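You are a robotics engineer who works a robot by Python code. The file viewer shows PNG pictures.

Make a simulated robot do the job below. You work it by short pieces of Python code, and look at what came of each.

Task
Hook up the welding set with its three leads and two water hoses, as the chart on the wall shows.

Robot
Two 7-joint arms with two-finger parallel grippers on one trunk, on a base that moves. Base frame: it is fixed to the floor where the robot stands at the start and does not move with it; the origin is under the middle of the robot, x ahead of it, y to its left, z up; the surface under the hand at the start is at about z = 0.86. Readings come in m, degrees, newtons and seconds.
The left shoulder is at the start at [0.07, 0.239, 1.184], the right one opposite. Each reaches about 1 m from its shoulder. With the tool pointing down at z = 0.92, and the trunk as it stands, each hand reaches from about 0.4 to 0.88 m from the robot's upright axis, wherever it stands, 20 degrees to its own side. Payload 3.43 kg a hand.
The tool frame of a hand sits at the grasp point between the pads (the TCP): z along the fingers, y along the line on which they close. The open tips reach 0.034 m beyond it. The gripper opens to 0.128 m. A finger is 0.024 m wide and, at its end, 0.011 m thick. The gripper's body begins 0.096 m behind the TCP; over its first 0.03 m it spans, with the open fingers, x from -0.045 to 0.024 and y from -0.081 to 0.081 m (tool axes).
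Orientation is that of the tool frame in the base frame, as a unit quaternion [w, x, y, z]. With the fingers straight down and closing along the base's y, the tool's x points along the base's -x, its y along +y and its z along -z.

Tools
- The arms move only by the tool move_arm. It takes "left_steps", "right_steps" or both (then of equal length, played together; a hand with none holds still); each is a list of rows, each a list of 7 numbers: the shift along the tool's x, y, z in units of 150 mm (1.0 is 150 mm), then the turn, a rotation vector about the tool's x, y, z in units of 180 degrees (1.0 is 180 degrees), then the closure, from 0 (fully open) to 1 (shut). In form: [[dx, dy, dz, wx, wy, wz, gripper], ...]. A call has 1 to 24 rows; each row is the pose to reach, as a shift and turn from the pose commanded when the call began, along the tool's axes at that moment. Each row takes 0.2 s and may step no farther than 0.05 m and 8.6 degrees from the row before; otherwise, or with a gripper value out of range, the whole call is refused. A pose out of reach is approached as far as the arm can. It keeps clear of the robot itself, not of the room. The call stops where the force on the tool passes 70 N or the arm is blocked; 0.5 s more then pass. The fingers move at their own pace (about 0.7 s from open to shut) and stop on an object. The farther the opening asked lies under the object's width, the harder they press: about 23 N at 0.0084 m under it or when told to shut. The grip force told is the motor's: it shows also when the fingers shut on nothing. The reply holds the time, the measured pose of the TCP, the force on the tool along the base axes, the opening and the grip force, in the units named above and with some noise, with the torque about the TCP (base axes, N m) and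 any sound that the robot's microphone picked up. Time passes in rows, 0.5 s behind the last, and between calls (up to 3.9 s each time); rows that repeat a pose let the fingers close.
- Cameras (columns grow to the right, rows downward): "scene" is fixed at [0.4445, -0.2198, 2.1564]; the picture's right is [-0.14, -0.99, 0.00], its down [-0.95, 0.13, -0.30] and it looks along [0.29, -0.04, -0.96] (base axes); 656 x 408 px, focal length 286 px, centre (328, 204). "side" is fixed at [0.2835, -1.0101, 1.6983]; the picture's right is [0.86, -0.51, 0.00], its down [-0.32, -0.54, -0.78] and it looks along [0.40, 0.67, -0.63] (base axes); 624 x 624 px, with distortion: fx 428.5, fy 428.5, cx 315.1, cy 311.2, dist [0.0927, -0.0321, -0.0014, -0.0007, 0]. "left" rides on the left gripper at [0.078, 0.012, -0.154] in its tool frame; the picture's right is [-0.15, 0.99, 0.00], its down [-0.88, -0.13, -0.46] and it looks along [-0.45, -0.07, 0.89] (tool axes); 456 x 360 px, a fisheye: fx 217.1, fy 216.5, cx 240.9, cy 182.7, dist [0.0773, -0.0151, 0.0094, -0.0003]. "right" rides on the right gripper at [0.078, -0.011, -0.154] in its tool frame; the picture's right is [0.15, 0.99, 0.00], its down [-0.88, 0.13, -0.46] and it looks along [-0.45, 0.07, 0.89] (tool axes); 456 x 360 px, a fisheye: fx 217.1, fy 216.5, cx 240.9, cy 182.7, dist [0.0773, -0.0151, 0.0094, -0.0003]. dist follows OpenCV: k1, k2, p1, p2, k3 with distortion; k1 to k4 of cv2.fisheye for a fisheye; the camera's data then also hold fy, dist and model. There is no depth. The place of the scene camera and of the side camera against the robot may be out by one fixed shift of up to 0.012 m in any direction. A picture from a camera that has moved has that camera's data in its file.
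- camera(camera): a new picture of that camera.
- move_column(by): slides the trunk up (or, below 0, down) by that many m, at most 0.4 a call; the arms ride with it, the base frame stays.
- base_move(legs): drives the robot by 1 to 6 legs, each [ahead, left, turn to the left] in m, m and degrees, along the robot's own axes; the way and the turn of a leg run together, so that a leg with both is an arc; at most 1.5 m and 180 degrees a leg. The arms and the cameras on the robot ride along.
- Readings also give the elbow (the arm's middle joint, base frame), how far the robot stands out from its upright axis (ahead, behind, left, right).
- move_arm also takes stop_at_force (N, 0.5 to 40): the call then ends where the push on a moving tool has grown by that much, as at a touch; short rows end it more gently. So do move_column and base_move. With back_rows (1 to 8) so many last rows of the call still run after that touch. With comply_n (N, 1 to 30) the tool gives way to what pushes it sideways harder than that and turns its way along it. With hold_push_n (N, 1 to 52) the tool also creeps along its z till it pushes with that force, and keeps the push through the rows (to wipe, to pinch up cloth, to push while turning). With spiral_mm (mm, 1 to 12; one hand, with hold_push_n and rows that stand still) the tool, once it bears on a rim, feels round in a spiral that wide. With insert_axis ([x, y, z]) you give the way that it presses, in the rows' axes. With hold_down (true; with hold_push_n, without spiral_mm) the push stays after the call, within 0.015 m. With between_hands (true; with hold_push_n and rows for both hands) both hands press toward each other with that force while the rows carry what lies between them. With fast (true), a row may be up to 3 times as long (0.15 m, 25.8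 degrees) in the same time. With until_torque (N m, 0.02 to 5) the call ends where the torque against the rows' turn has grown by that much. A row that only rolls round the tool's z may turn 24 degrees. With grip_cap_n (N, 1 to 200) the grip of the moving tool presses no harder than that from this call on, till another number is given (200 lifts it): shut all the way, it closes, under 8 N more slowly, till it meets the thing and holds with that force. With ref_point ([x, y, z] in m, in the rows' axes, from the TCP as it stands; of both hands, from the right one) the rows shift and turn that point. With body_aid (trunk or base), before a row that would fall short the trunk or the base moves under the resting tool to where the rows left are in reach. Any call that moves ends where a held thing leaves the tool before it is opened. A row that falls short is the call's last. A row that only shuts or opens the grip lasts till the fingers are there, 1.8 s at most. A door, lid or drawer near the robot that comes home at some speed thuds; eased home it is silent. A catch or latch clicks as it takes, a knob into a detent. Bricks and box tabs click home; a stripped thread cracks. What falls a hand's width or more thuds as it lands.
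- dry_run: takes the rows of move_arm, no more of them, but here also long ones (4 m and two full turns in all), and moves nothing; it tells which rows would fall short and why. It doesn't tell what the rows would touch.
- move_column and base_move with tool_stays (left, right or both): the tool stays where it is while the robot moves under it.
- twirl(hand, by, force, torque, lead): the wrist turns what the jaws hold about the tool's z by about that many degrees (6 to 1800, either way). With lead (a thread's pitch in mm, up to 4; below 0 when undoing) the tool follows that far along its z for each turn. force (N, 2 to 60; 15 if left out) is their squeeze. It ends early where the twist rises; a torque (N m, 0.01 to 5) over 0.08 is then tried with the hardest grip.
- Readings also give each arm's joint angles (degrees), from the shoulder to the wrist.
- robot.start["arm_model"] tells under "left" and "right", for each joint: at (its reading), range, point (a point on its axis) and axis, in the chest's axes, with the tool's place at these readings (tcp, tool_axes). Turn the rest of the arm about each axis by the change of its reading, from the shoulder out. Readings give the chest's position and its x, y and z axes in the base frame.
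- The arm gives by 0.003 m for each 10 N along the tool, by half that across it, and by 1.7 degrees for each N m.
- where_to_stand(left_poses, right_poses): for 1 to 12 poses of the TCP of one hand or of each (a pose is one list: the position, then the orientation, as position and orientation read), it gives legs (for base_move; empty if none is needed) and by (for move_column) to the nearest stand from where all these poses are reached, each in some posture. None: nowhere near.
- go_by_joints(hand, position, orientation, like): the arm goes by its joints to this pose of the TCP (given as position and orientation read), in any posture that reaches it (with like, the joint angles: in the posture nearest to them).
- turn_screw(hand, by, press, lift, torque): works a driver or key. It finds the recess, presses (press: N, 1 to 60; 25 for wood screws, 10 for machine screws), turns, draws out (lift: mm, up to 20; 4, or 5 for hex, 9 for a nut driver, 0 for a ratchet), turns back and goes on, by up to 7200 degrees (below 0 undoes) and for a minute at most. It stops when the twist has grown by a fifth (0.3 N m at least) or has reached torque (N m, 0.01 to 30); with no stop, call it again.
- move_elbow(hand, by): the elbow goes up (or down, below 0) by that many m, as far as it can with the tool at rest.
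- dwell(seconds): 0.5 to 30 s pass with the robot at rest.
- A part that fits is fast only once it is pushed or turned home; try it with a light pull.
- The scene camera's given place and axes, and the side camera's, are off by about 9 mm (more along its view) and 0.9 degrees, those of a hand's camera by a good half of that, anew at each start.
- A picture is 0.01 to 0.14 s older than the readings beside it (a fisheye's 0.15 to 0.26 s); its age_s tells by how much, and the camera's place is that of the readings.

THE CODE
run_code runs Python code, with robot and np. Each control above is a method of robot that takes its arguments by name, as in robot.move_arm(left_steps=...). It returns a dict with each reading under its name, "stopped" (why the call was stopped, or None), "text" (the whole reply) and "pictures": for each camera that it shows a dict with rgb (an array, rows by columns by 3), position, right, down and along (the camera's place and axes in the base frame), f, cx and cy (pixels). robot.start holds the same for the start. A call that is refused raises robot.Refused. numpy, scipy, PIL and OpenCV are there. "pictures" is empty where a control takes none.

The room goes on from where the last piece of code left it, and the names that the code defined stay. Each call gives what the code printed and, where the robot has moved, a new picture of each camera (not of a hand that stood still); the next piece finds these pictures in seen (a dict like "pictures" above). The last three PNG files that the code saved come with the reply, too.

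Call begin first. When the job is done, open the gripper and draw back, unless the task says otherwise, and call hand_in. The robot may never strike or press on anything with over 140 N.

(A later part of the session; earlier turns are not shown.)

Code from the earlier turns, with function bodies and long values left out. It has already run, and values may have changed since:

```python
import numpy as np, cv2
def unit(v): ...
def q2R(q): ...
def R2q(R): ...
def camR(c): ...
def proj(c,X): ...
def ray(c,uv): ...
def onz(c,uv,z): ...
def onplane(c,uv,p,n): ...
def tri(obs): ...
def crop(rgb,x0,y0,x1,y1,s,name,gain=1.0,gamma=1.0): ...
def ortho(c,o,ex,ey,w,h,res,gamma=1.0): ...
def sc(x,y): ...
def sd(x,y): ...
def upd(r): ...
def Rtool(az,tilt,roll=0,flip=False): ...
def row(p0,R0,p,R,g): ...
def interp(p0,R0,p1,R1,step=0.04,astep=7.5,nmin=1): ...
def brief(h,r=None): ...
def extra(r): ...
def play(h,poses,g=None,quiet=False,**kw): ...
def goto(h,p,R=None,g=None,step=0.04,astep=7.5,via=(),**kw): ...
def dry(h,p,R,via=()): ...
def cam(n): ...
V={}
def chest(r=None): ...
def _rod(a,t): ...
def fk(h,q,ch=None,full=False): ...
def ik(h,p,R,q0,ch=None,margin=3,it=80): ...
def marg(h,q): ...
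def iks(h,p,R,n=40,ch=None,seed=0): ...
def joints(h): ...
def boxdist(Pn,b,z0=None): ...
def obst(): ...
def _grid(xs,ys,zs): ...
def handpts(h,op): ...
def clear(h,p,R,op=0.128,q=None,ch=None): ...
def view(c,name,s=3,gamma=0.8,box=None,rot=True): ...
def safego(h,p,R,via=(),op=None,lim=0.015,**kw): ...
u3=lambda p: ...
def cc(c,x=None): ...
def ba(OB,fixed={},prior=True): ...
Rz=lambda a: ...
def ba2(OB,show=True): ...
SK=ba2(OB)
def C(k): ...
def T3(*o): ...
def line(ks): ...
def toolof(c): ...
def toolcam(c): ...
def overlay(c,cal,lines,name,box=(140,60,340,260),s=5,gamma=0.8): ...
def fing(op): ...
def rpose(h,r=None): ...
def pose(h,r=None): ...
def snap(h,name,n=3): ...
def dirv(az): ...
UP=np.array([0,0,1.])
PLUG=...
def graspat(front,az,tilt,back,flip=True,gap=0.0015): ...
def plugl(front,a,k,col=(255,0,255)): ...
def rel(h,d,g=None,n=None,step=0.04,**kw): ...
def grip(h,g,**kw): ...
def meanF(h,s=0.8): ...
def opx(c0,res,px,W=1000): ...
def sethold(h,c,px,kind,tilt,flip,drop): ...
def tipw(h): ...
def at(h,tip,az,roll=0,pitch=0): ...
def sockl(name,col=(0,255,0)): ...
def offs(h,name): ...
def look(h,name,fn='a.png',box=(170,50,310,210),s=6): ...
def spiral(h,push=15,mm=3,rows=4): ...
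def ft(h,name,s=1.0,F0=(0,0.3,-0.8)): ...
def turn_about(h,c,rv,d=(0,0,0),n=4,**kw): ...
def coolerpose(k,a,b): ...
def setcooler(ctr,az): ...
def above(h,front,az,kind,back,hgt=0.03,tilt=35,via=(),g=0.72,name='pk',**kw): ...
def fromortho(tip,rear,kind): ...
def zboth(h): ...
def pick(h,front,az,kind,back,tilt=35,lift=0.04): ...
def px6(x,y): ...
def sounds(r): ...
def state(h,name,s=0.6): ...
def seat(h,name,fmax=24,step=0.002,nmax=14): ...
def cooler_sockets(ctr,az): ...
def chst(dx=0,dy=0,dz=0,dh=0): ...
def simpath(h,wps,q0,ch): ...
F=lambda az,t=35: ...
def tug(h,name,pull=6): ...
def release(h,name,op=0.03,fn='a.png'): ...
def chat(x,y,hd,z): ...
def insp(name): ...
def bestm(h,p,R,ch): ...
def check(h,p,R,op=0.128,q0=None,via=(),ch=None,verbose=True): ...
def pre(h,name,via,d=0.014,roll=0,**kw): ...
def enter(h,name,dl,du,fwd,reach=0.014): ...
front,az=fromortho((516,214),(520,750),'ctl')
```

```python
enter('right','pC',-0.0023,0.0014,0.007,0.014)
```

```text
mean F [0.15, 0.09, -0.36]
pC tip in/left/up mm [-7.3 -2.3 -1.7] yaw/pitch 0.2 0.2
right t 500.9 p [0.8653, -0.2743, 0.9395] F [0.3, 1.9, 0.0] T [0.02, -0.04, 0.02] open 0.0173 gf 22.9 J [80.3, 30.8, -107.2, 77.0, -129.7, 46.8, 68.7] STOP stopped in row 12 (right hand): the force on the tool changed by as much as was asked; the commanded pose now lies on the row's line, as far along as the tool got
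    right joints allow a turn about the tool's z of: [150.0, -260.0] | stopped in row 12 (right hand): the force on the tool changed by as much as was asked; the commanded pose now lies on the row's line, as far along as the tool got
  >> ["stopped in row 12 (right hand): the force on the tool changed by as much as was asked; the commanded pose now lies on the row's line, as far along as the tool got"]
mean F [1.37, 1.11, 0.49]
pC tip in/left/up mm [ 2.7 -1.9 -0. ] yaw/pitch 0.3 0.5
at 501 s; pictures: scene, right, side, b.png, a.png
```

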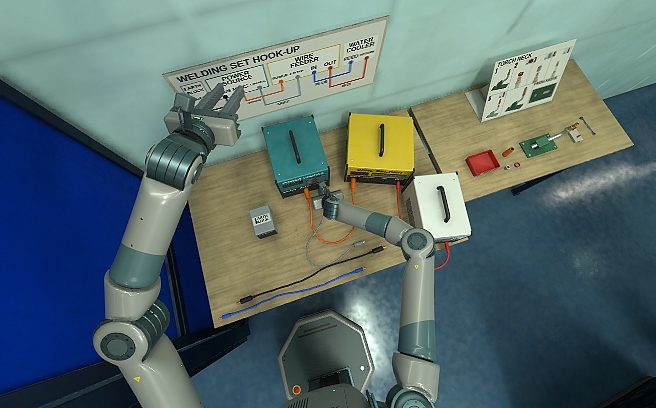

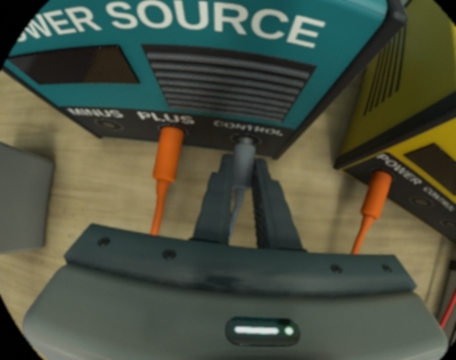

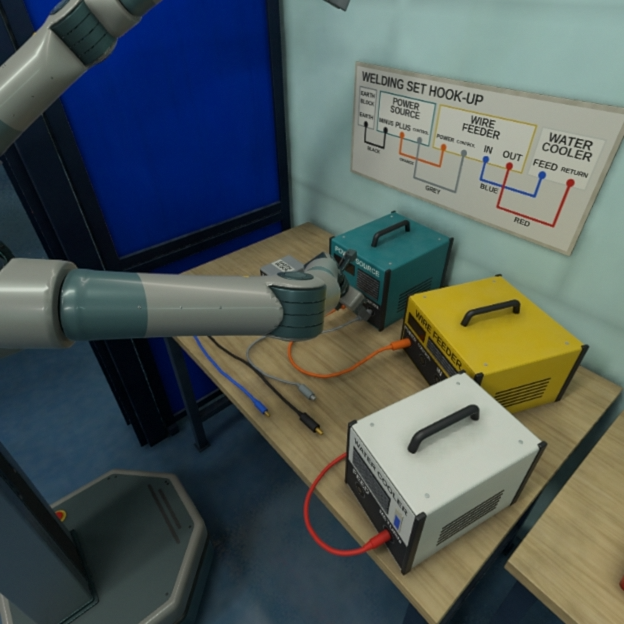

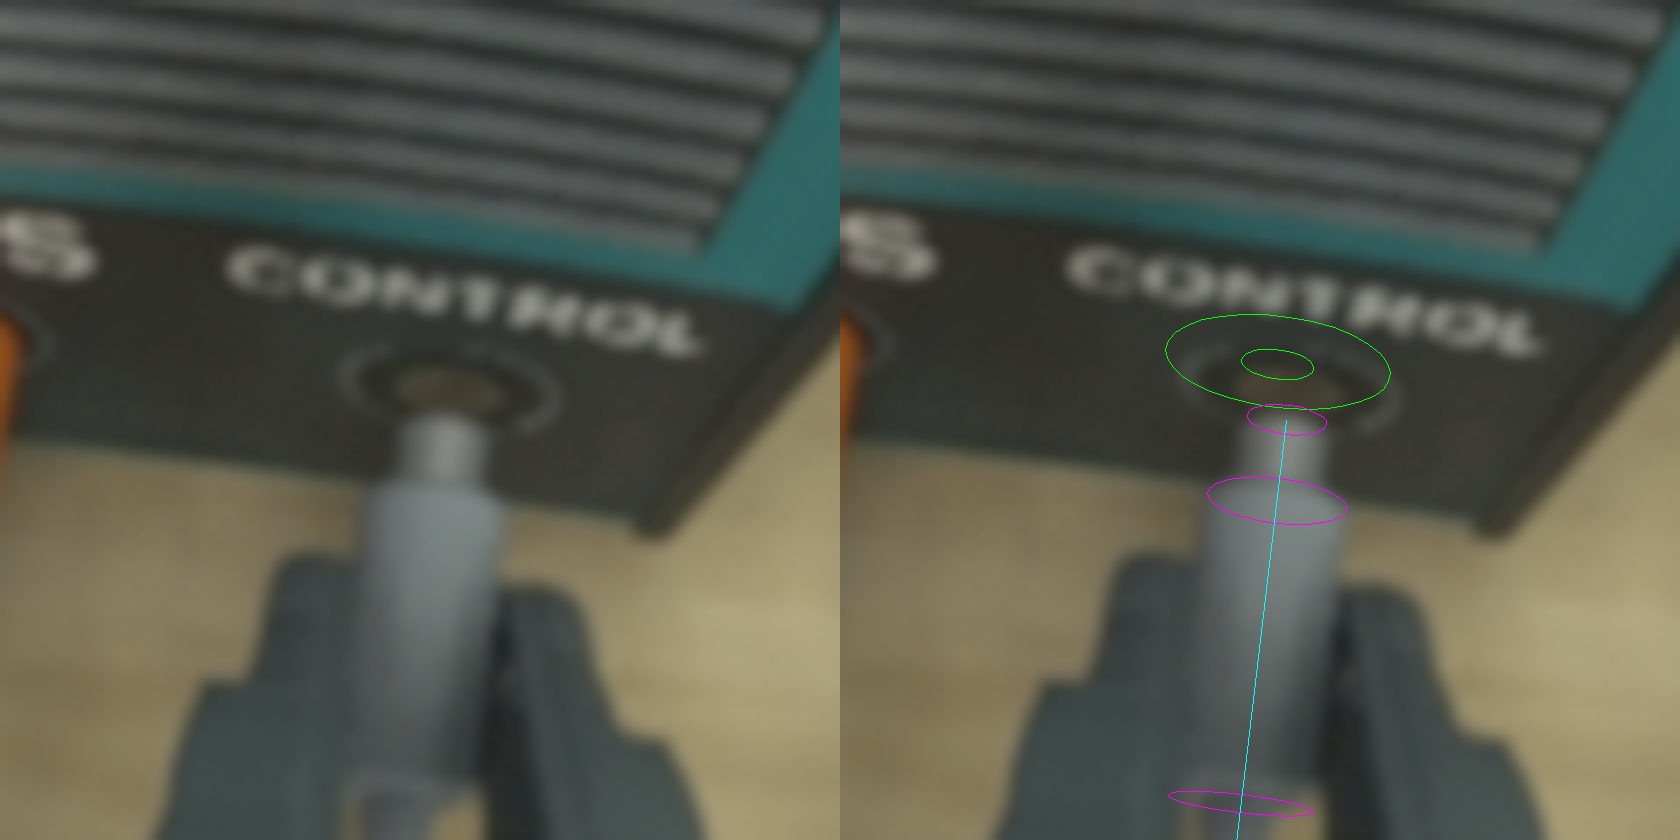

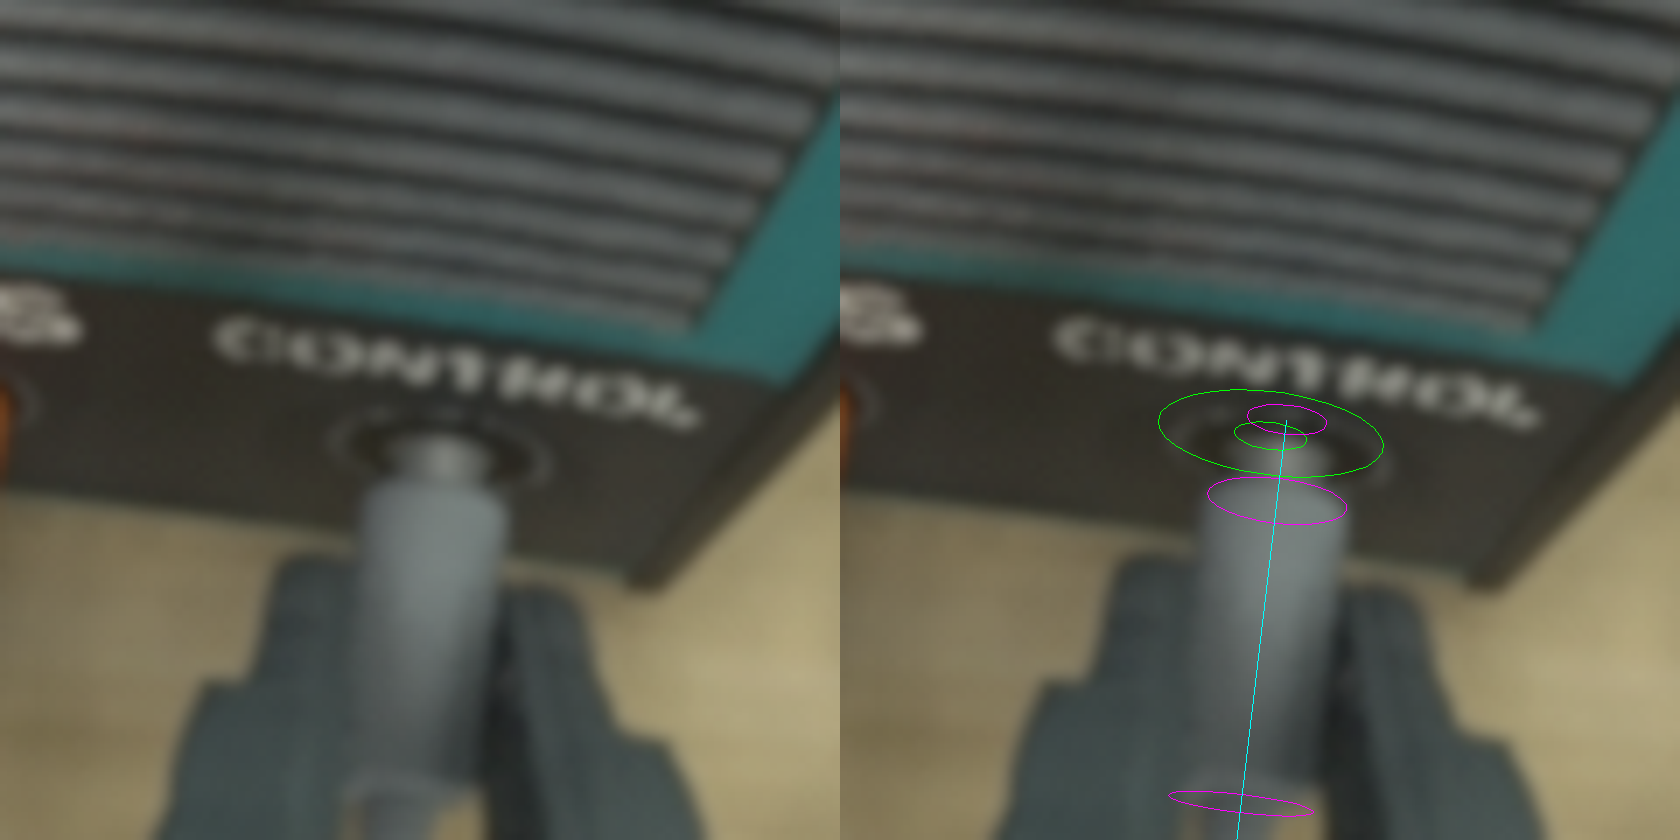

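```python
seat('right','pC',fmax=22,nmax=14); look('right','pC',box=(183,75,303,195),s=7);
```

```text
F [1.4 1.7 1.4] M [ 0.01 -0.02 -0.06] tip [ 3.5 -0.8  0.7] yaw/pitch [0.3 0.5] op 0.0173
F [-1.7  0.3  2.2] M [-0.01  0.01 -0.03] tip [ 3.4 -0.9  0.7] yaw/pitch [0.2 0.4] op 0.0173
F [-5.7  0.2  1.8] M [ 0.03  0.01 -0.04] tip [ 3.1 -0.3  1.3] yaw/pitch [0.2 0.2] op 0.0173
F [-8.7 -0.7  2.6] M [-0.01  0.01 -0.05] tip [ 4.4 -0.6  0.2] yaw/pitch [-0.1 -0.2] op 0.0173
F [-10.3   0.2   1.3] M [-0.02  0.05 -0.04] tip [ 4.8 -0.2  1. ] yaw/pitch [ 0.2 -0.5] op 0.0173
F [-13.9  -0.3   0.4] M [-0.01  0.01 -0.07] tip [ 5.8 -0.2  0.1] yaw/pitch [ 0.2 -0.8] op 0.0173
  >> ['heard: snap']
F [-10.1   0.2   1.3] M [-0.    0.01 -0.03] tip [ 9.1 -0.8  0.6] yaw/pitch [ 0.2 -0.5] op 0.0173
F [-12.7  -0.3   0. ] M [ 0.02 -0.02 -0.05] tip [10.3  0.  -0.3] yaw/pitch [ 0.1 -0.7] op 0.0173
F [-19.1  -0.4   3.9] M [-0.04  0.01 -0.13] tip [10.3  0.1 -0.3] yaw/pitch [ 0.1 -0.7] op 0.0173
F [-22.8   0.5   2.7] M [-0.02 -0.07 -0.1 ] tip [ 9.8 -0.1  0.8] yaw/pitch [ 0.2 -1. ] op 0.0173
mean F [-22.23, -3.01, 2.18]
pC tip in/left/up mm [ 7.5 -1.2  0.9] yaw/pitch 0.2 -1.0
at 514 s; pictures: scene, right, side, a.png
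```

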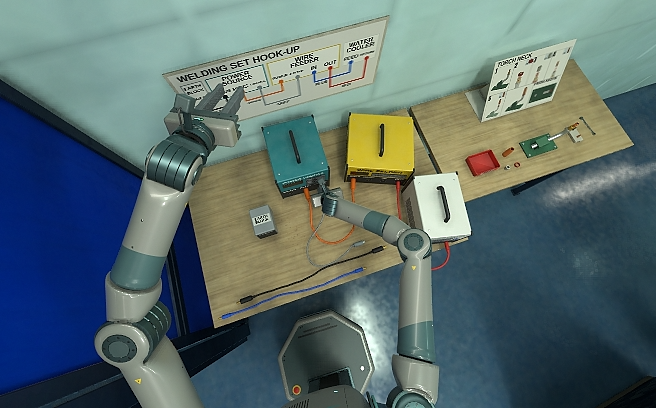

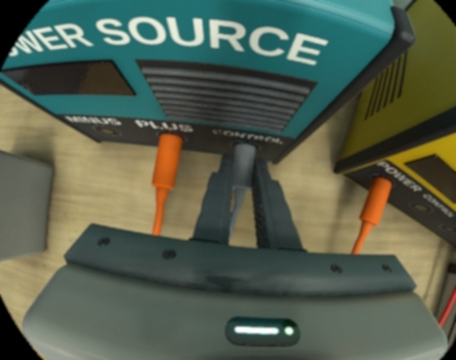

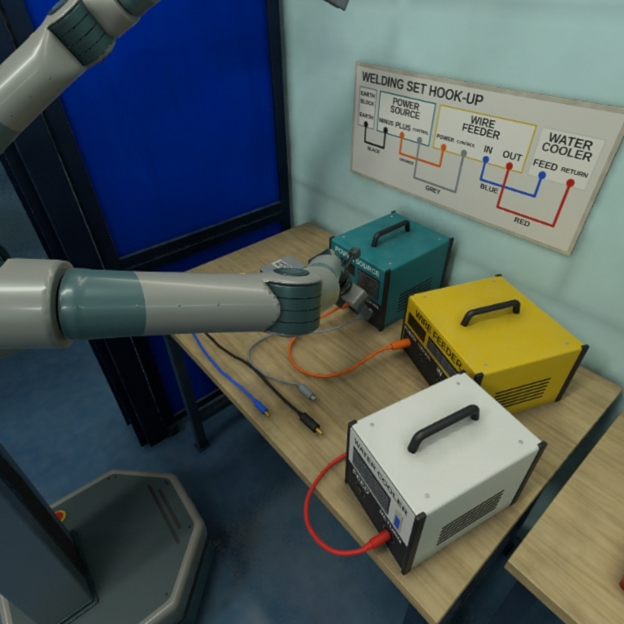

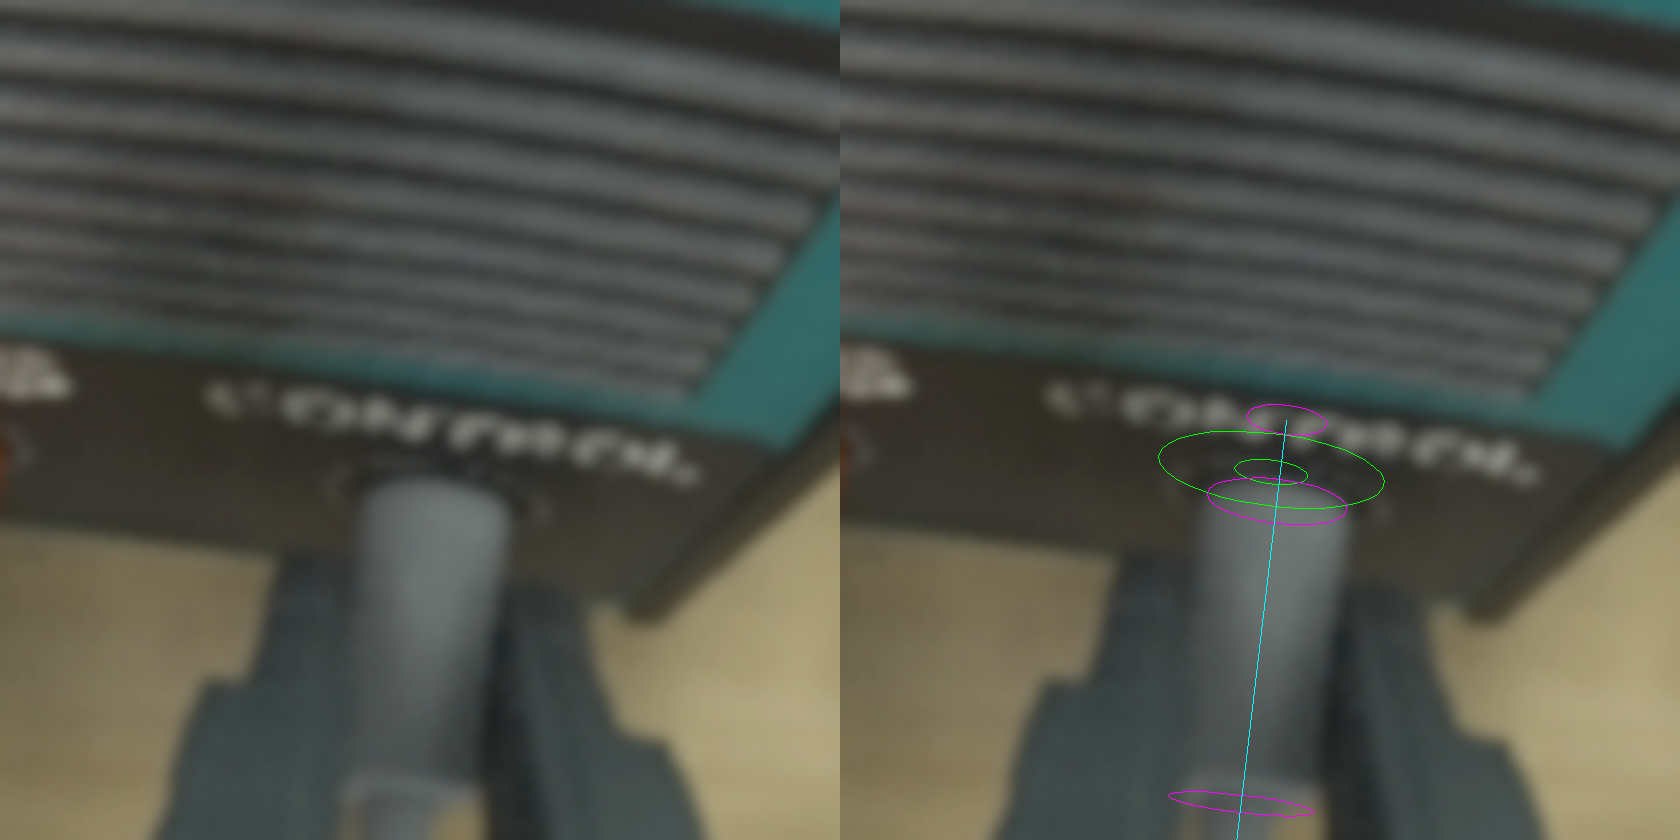

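```python
tug('right','pC',pull=5); release('right','pC',op=0.032,fn='b.png')
for tl in(35,28):
  for p,R in((np.array([0.62,-0.39,0.897]),F(-80,tl)),(np.array([0.585,-0.47,0.897]),F(-80,tl)),(insp('wC')[0],F(-12.5,tl)),(insp('MINUS')[0],F(8,tl))):
    print(tl,p)
    ss=[s for s in iks('right',p,R,n=40) if s[2][2]>1.15 and s[1][0]>20]
    for sg in(1,-1):
        for m,q,e in [s for s in ss if s[1][5]*sg>0][:1]: print('   ',round(m),q.round(0),e)
```

```text
F [-22.7   0.3   2.3] M [ 0.01 -0.07 -0.13] tip [ 9.8 -0.1  0.8] yaw/pitch [ 0.2 -1.1] op 0.0173
F [ 1.4  0.6 -1.7] M [-0.04  0.06 -0.02] tip [ 9.8 -0.6  0.1] yaw/pitch [ 0.2 -0. ] op 0.0173
F [ 5.5  0.4 -1.6] M [0.01 0.02 0.03] tip [ 8.7 -0.1 -0.3] yaw/pitch [0.  0.2] op 0.0173
F [ 5.5  0.9 -1.6] M [-0.04  0.   -0.03] tip [ 8.7 -0.1 -0.2] yaw/pitch [0.  0.2] op 0.0173
F [-8.7  0.2  0.6] M [-0.02  0.03 -0.05] tip [ 9.2 -0.8  0.3] yaw/pitch [ 0.1 -0.4] op 0.0173
F [-4.8  0.5  0.7] M [ 0.04  0.09 -0.03] tip [ 9.6 -0.6 -0. ] yaw/pitch [ 0.3 -0.2] op 0.0173
right t 525.4 p [0.8394, -0.2792, 0.99] F [0.0, -0.1, 0.0] T [0.0, -0.02, 0.02] open 0.0325 gf 0.0 J [83.8, 35.3, -105.0, 87.1, -129.0, 53.4, 69.8]  
    right joints allow a turn about the tool's z of: [150.0, -260.0]
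35 [ 0.62  -0.39   0.897]
    11 [  74.   33. -107.   99. -121.  100.  161.] [ 0.5111 -0.5514  1.2324]
    10 [  92.   24. -137.   99.   75.  -79.  -10.] [ 0.5475 -0.4862  1.3338]
35 [ 0.585 -0.47   0.897]
    8 [  79.   43. -118.  108. -121.   93.  164.] [ 0.4887 -0.614   1.2696]
    9 [  92.   35. -138.  108.   66.  -80.   -9.] [ 0.5207 -0.5675  1.3342]
35 [ 0.864  -0.4833  0.938 ]
    29 [  85.   43. -118.   77. -127.   44.   80.] [ 0.4918 -0.6181  1.304 ]
    58 [  68.   46.  -86.   77.   45.  -56. -114.] [ 0.4623 -0.6351  1.226 ]
35 [ 0.8487 -0.1304  0.938 ]
    29 [  74.   16.  -95.   69. -135.   58.   69.] [ 0.5391 -0.4231  1.2238]
    39 [  72.   16.  -92.   69.   43.  -60. -113.] [ 0.5358 -0.4243  1.2135]
28 [ 0.62  -0.39   0.897]
    11 [  78.   36. -112.  101. -116.   91.  161.] [ 0.5111 -0.5679  1.26  ]
    10 [  62.   38.  -87.  101.   52. -105.  -28.] [ 0.4733 -0.5857  1.1775]
28 [ 0.585 -0.47   0.897]
    7 [  88.   43. -129.  110. -116.   80.  165.] [ 0.4938 -0.6166  1.3146]
    13 [  60.   49.  -88.  110.   51. -102.  -29.] [ 0.4311 -0.6579  1.1953]
28 [ 0.864  -0.4833  0.938 ]
    39 [  70.   44.  -86.   71. -125.   59.   58.] [ 0.4732 -0.6233  1.2339]
    50 [  70.   44.  -86.   71.   55.  -59. -122.] [ 0.4736 -0.6235  1.2356]
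28 [ 0.8487 -0.1304  0.938 ]
    37 [  73.   14.  -91.   63. -127.   62.   59.] [ 0.5393 -0.4085  1.2218]
    36 [  66.   13.  -75.   63.   43.  -68. -128.] [ 0.5243 -0.405   1.1798]
at 526 s; pictures: scene, right, side, b.png
```

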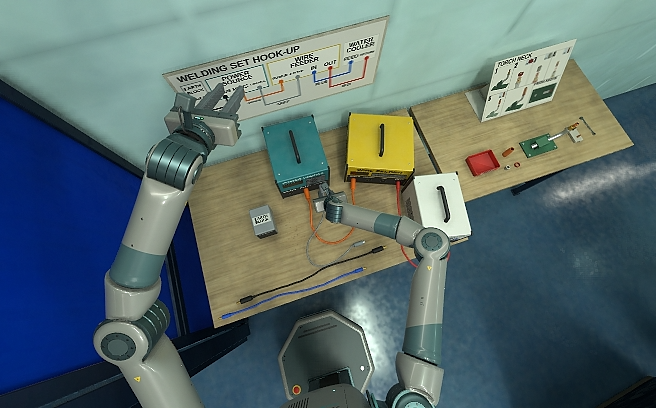

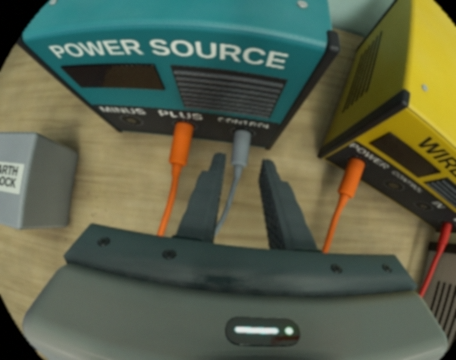

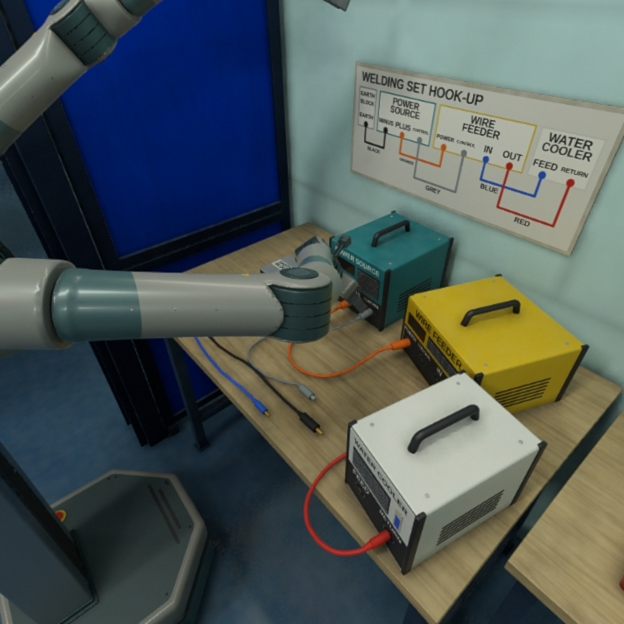

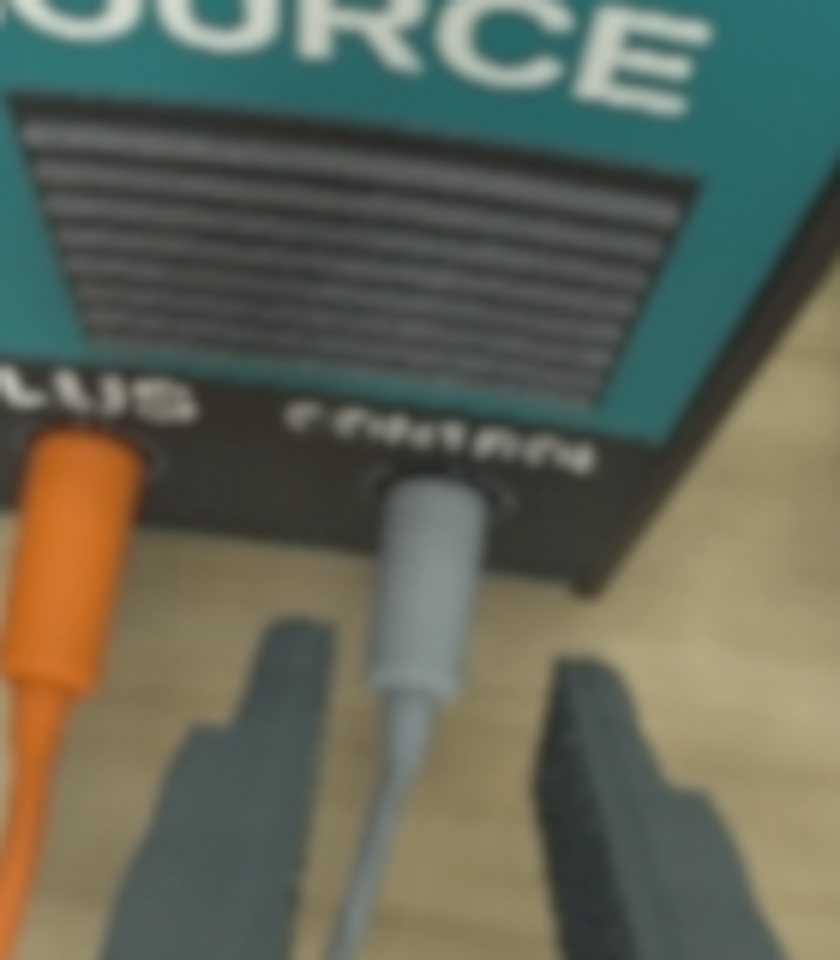

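```python
front=np.array([0.6235,-0.421,0.8715])
above('right',front,-80,'ctl',0.020,via=[([0.72,-0.33,1.03],F(-25,33))],g=0.72);
```

```text
ok [  70.   35.  -98.  102. -123.  108.  159.] {'fing': ('table', 0.029), 'body': ('table', 0.118), 'cam': ('ps', 0.126), 'wrist': ('ps', 0.153), 'fore': ('wc', 0.137), 'upper': ('wc', 0.125)}
right t 529.3 p [0.6181, -0.3775, 0.9262] F [0.0, -0.2, -0.5] T [0.01, 0.04, 0.0] open 0.0355 gf 0.1 J [70.9, 34.1, -98.4, 102.5, -122.3, 108.5, 160.2]  
    right joints allow a turn about the tool's z of: [10.0, -340.0]
at 530 s; pictures: scene, right, side, a.png
```

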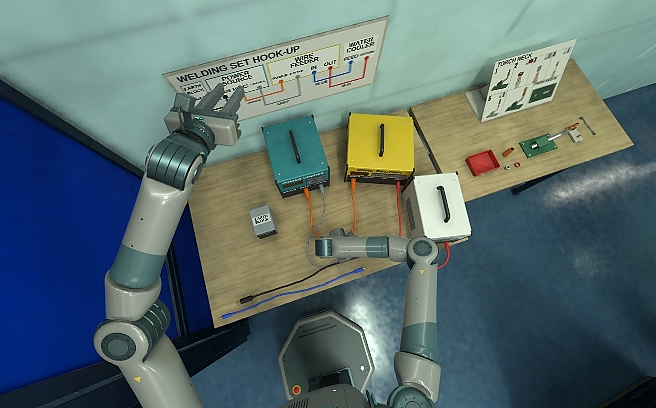

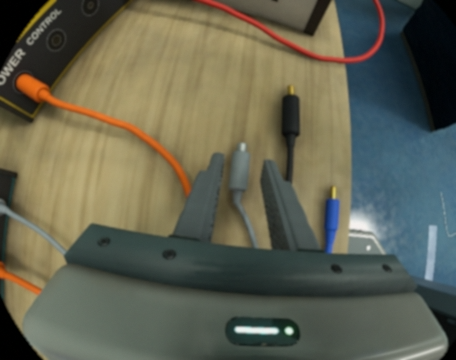

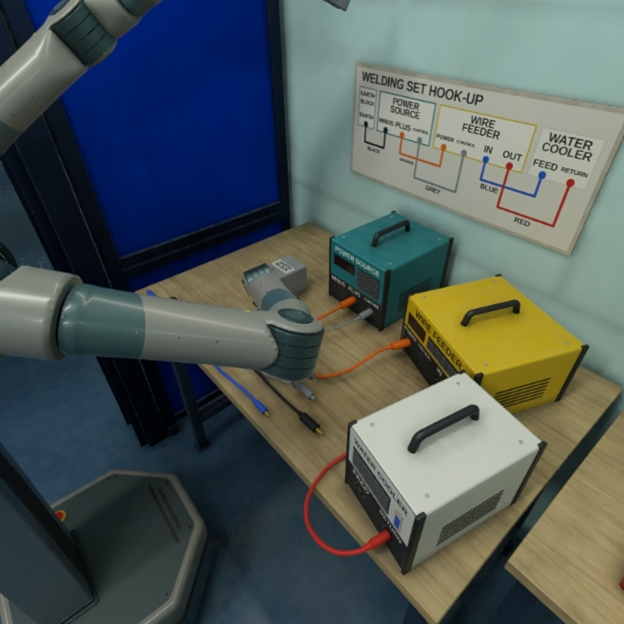

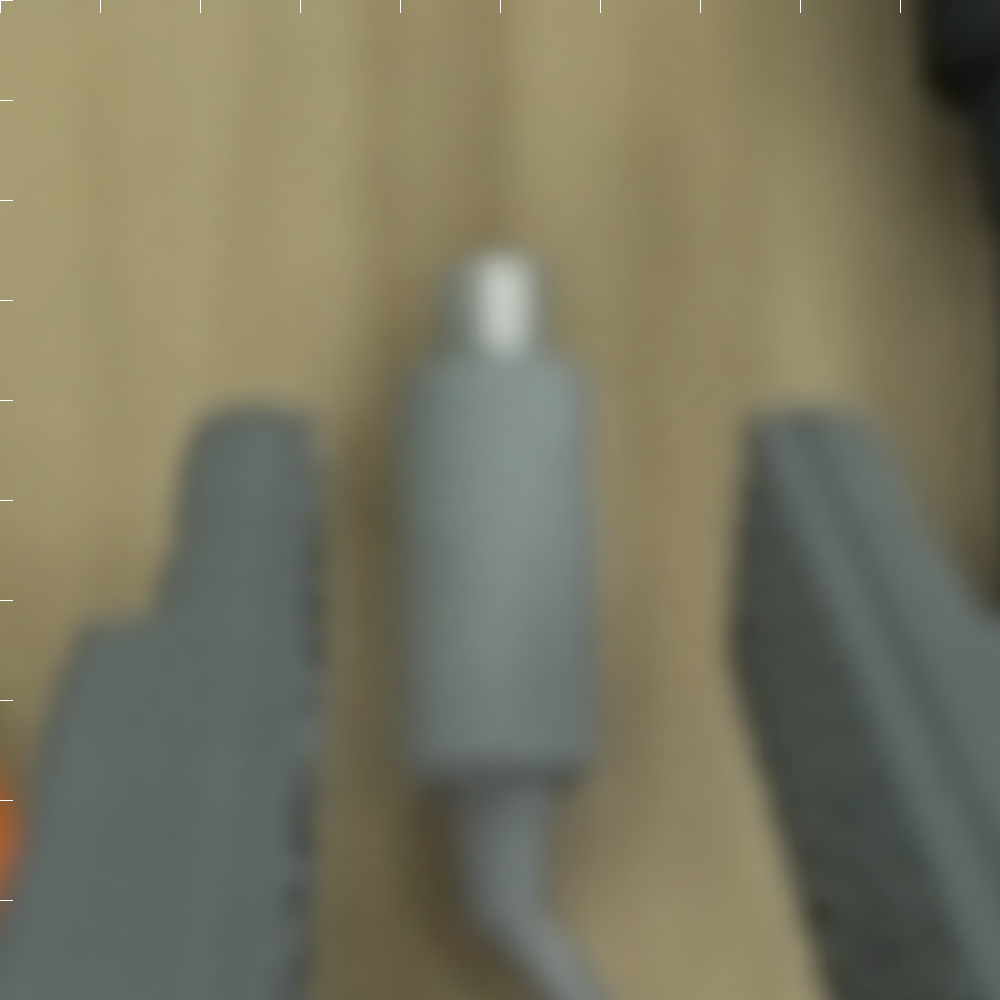

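```python
front,az=fromortho((498,252),(503,782),'ctl')
pick('right',front,az,'ctl',0.020)
```

```text
len 0.053 az -79.5 front [ 0.6232 -0.4191  0.8715]
right t 534.0 p [0.6196, -0.3798, 0.8936] F [0.2, 0.6, 1.3] T [0.04, 0.0, 0.01] open 0.0355 gf 0.4 J [68.5, 33.3, -99.4, 99.3, -124.9, 105.6, 158.9] STOP stopped in row 11 (right hand): the force on the tool changed by as much as was asked; the commanded pose now lies on the row's line, as far along as the tool got
    right joints allow a turn about the tool's z of: [20.0, -340.0] | stopped in row 11 (right hand): the force on the tool changed by as much as was asked; the commanded pose now lies on the row's line, as far along as the tool got
touch z-pg -0.0033 [-0.1   0.49  1.21]
opening 0.0177 F [-0.77, -1.04, 3.17] z 0.8959 0.8965 planned 0.8965
F [ 0.38 -0.2  -0.12]
drop 0.024212708834328307
at 540 s; pictures: scene, right, side, a.png
```

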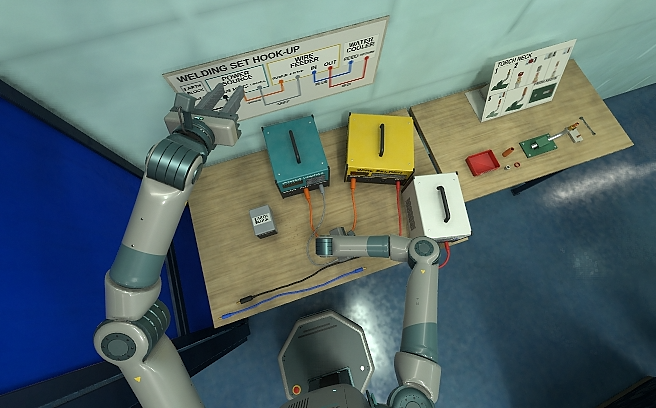

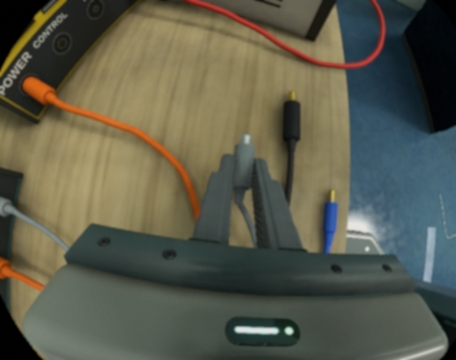

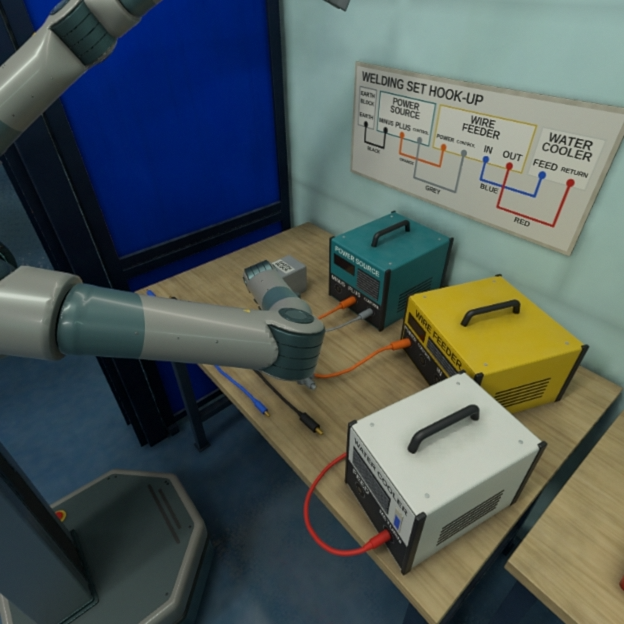

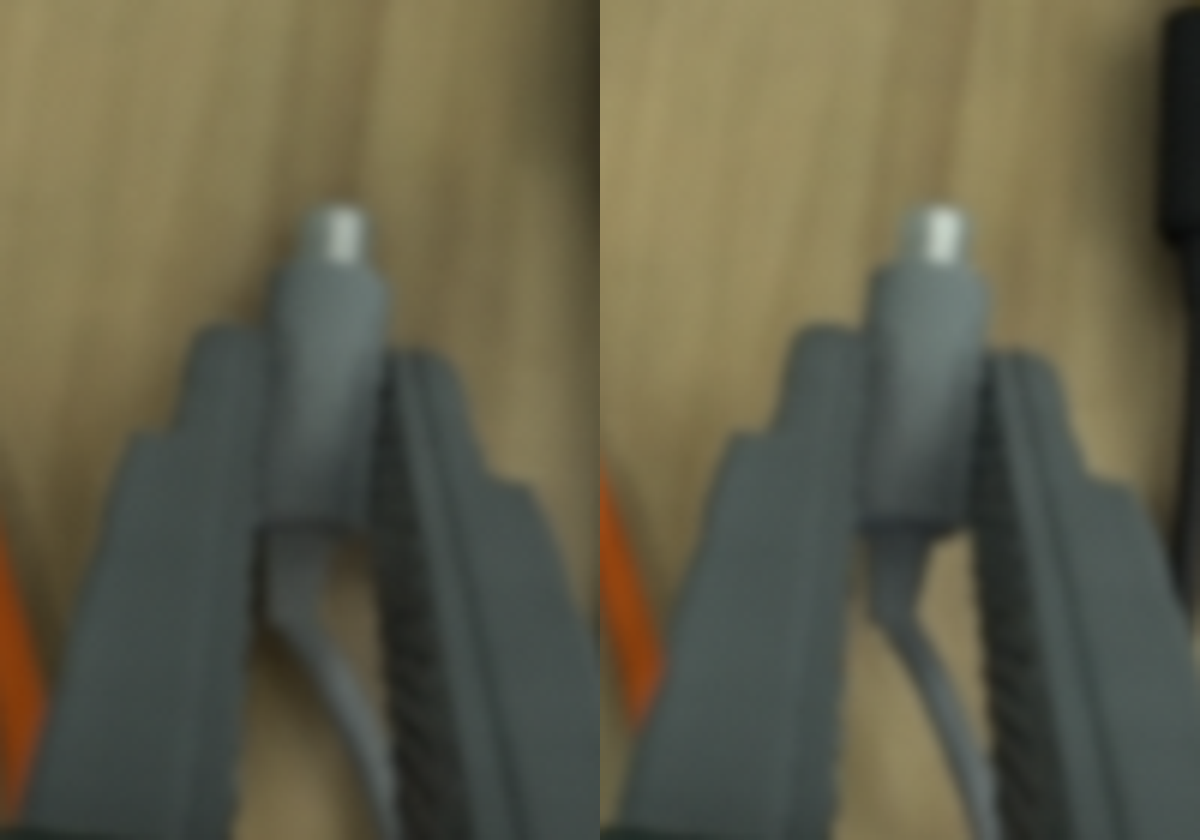

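```python
sethold('right',V['g2'],px6(939,210),'ctl',35,True,0.0247)
SK['wC']=SK['wC']+dirv(-12.5)*-0.002+UP*0.0007
n,l=pre('right','wC',[([0.64,-0.39,1.04],F(-65,30)),([0.76,-0.46,1.06],F(-25,35))])
```

```text
tip in tool [ 0.0279 -0.0013  0.0497] ahead of TCP 0.05141459087060339
ok [  77.   48. -102.   82. -134.   53.   77.] {'fing': ('wf', 0.034), 'body': ('wc', 0.096), 'cam': ('wf', 0.097), 'wrist': ('wf', 0.123), 'fore': ('wc', 0.114), 'upper': ('wc', 0.135)}
right t 556.3 p [0.846, -0.4782, 0.9412] F [0.1, 1.0, 0.7] T [-0.03, 0.01, 0.02] open 0.0177 gf 22.6 J [78.2, 47.6, -103.6, 82.9, -133.5, 53.0, 77.2]  
    right joints allow a turn about the tool's z of: [140.0, -270.0]
mean F [0.01, 0.07, -0.21]
wC tip in/left/up mm [-11.8   0.5   1.7] yaw/pitch 0.4 -0.0
at 557 s; pictures: scene, right, side, a.png
```

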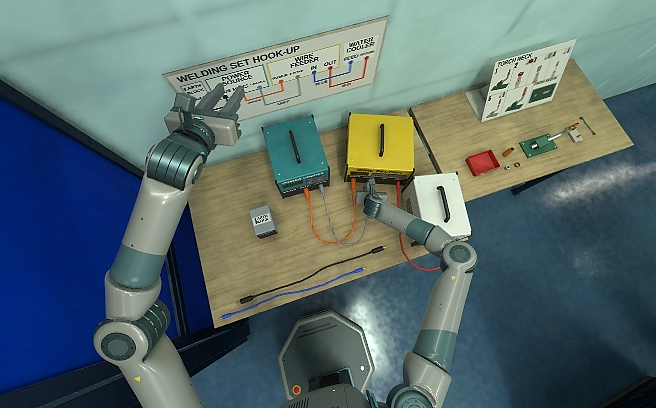

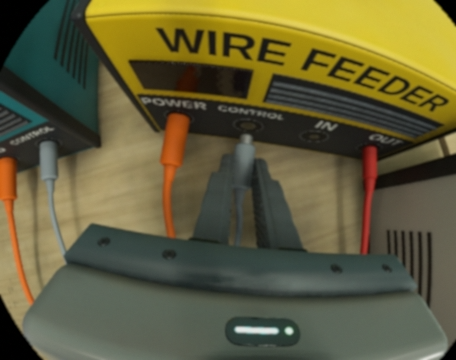

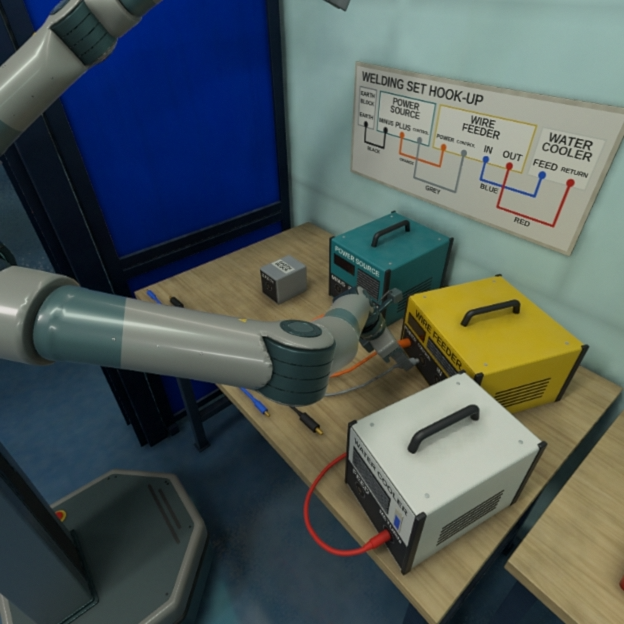

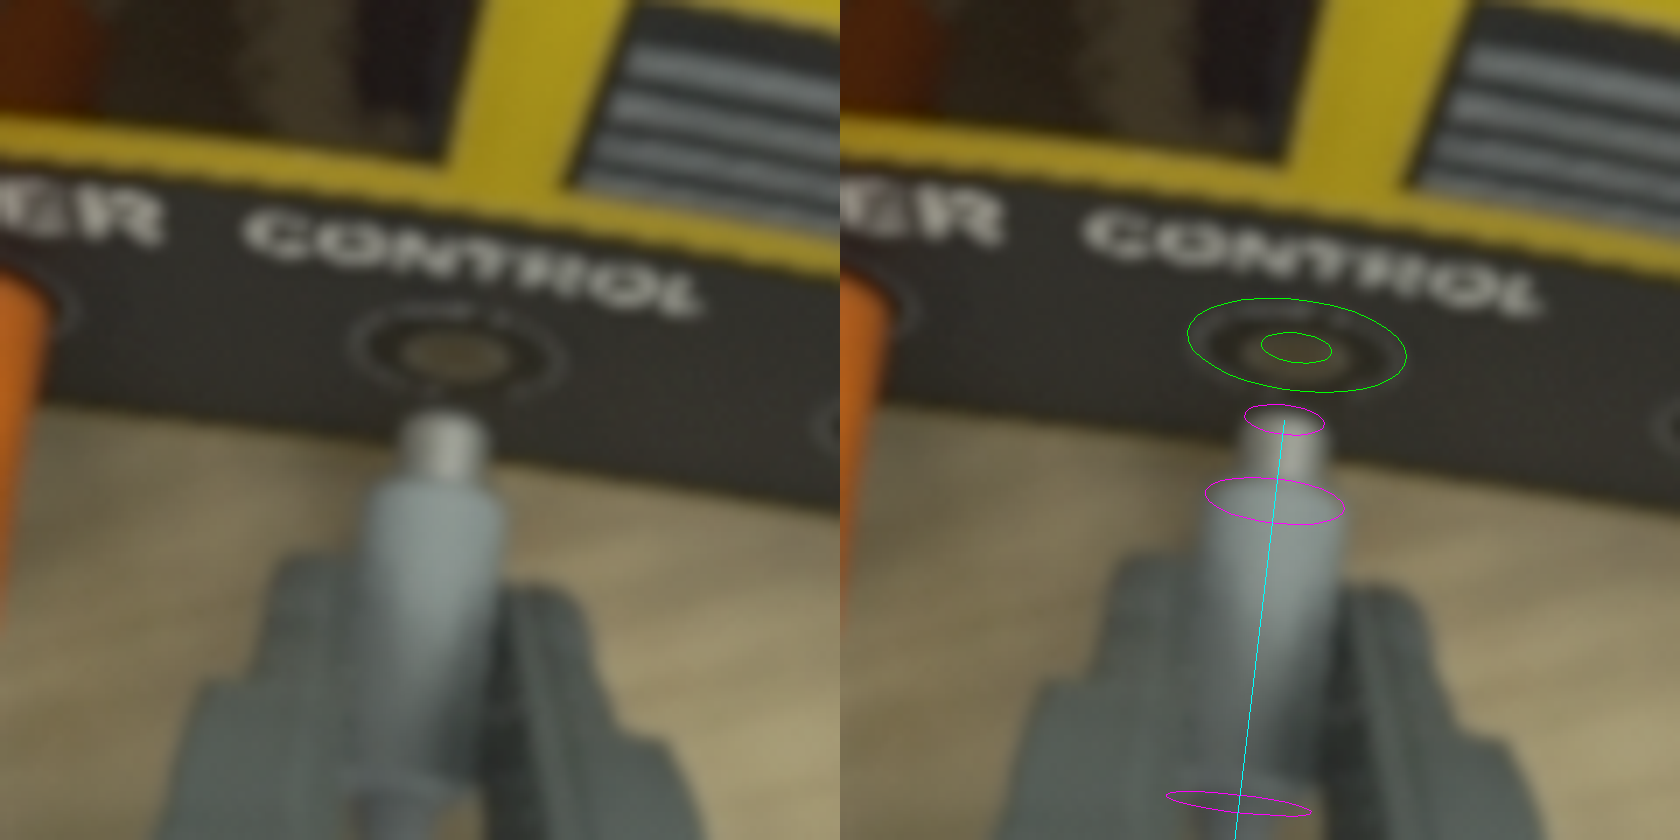

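```python
enter('right','wC',-0.0005,-0.002,0.005,0.014)
```

```text
mean F [-0.17, -0.15, -0.47]
wC tip in/left/up mm [-8.2 -1.3 -1.1] yaw/pitch 0.2 -0.0
right t 562.2 p [0.861, -0.482, 0.9404] F [0.9, 0.8, -0.7] T [0.04, -0.06, 0.07] open 0.0177 gf 23.0 J [77.8, 46.4, -103.0, 78.9, -131.8, 51.2, 74.4] STOP stopped in row 14 (right hand): the force on the tool changed by as much as was asked; the commanded pose now lies on the row's line, as far along as the tool got
    right joints allow a turn about the tool's z of: [140.0, -270.0] | stopped in row 14 (right hand): the force on the tool changed by as much as was asked; the commanded pose now lies on the row's line, as far along as the tool got
  >> ["stopped in row 14 (right hand): the force on the tool changed by as much as was asked; the commanded pose now lies on the row's line, as far along as the tool got"]
mean F [1.68, 1.75, 0.94]
wC tip in/left/up mm [ 3.7 -0.5 -0.6] yaw/pitch 0.4 0.2
at 563 s; pictures: scene, right, side, b.png, a.png
```

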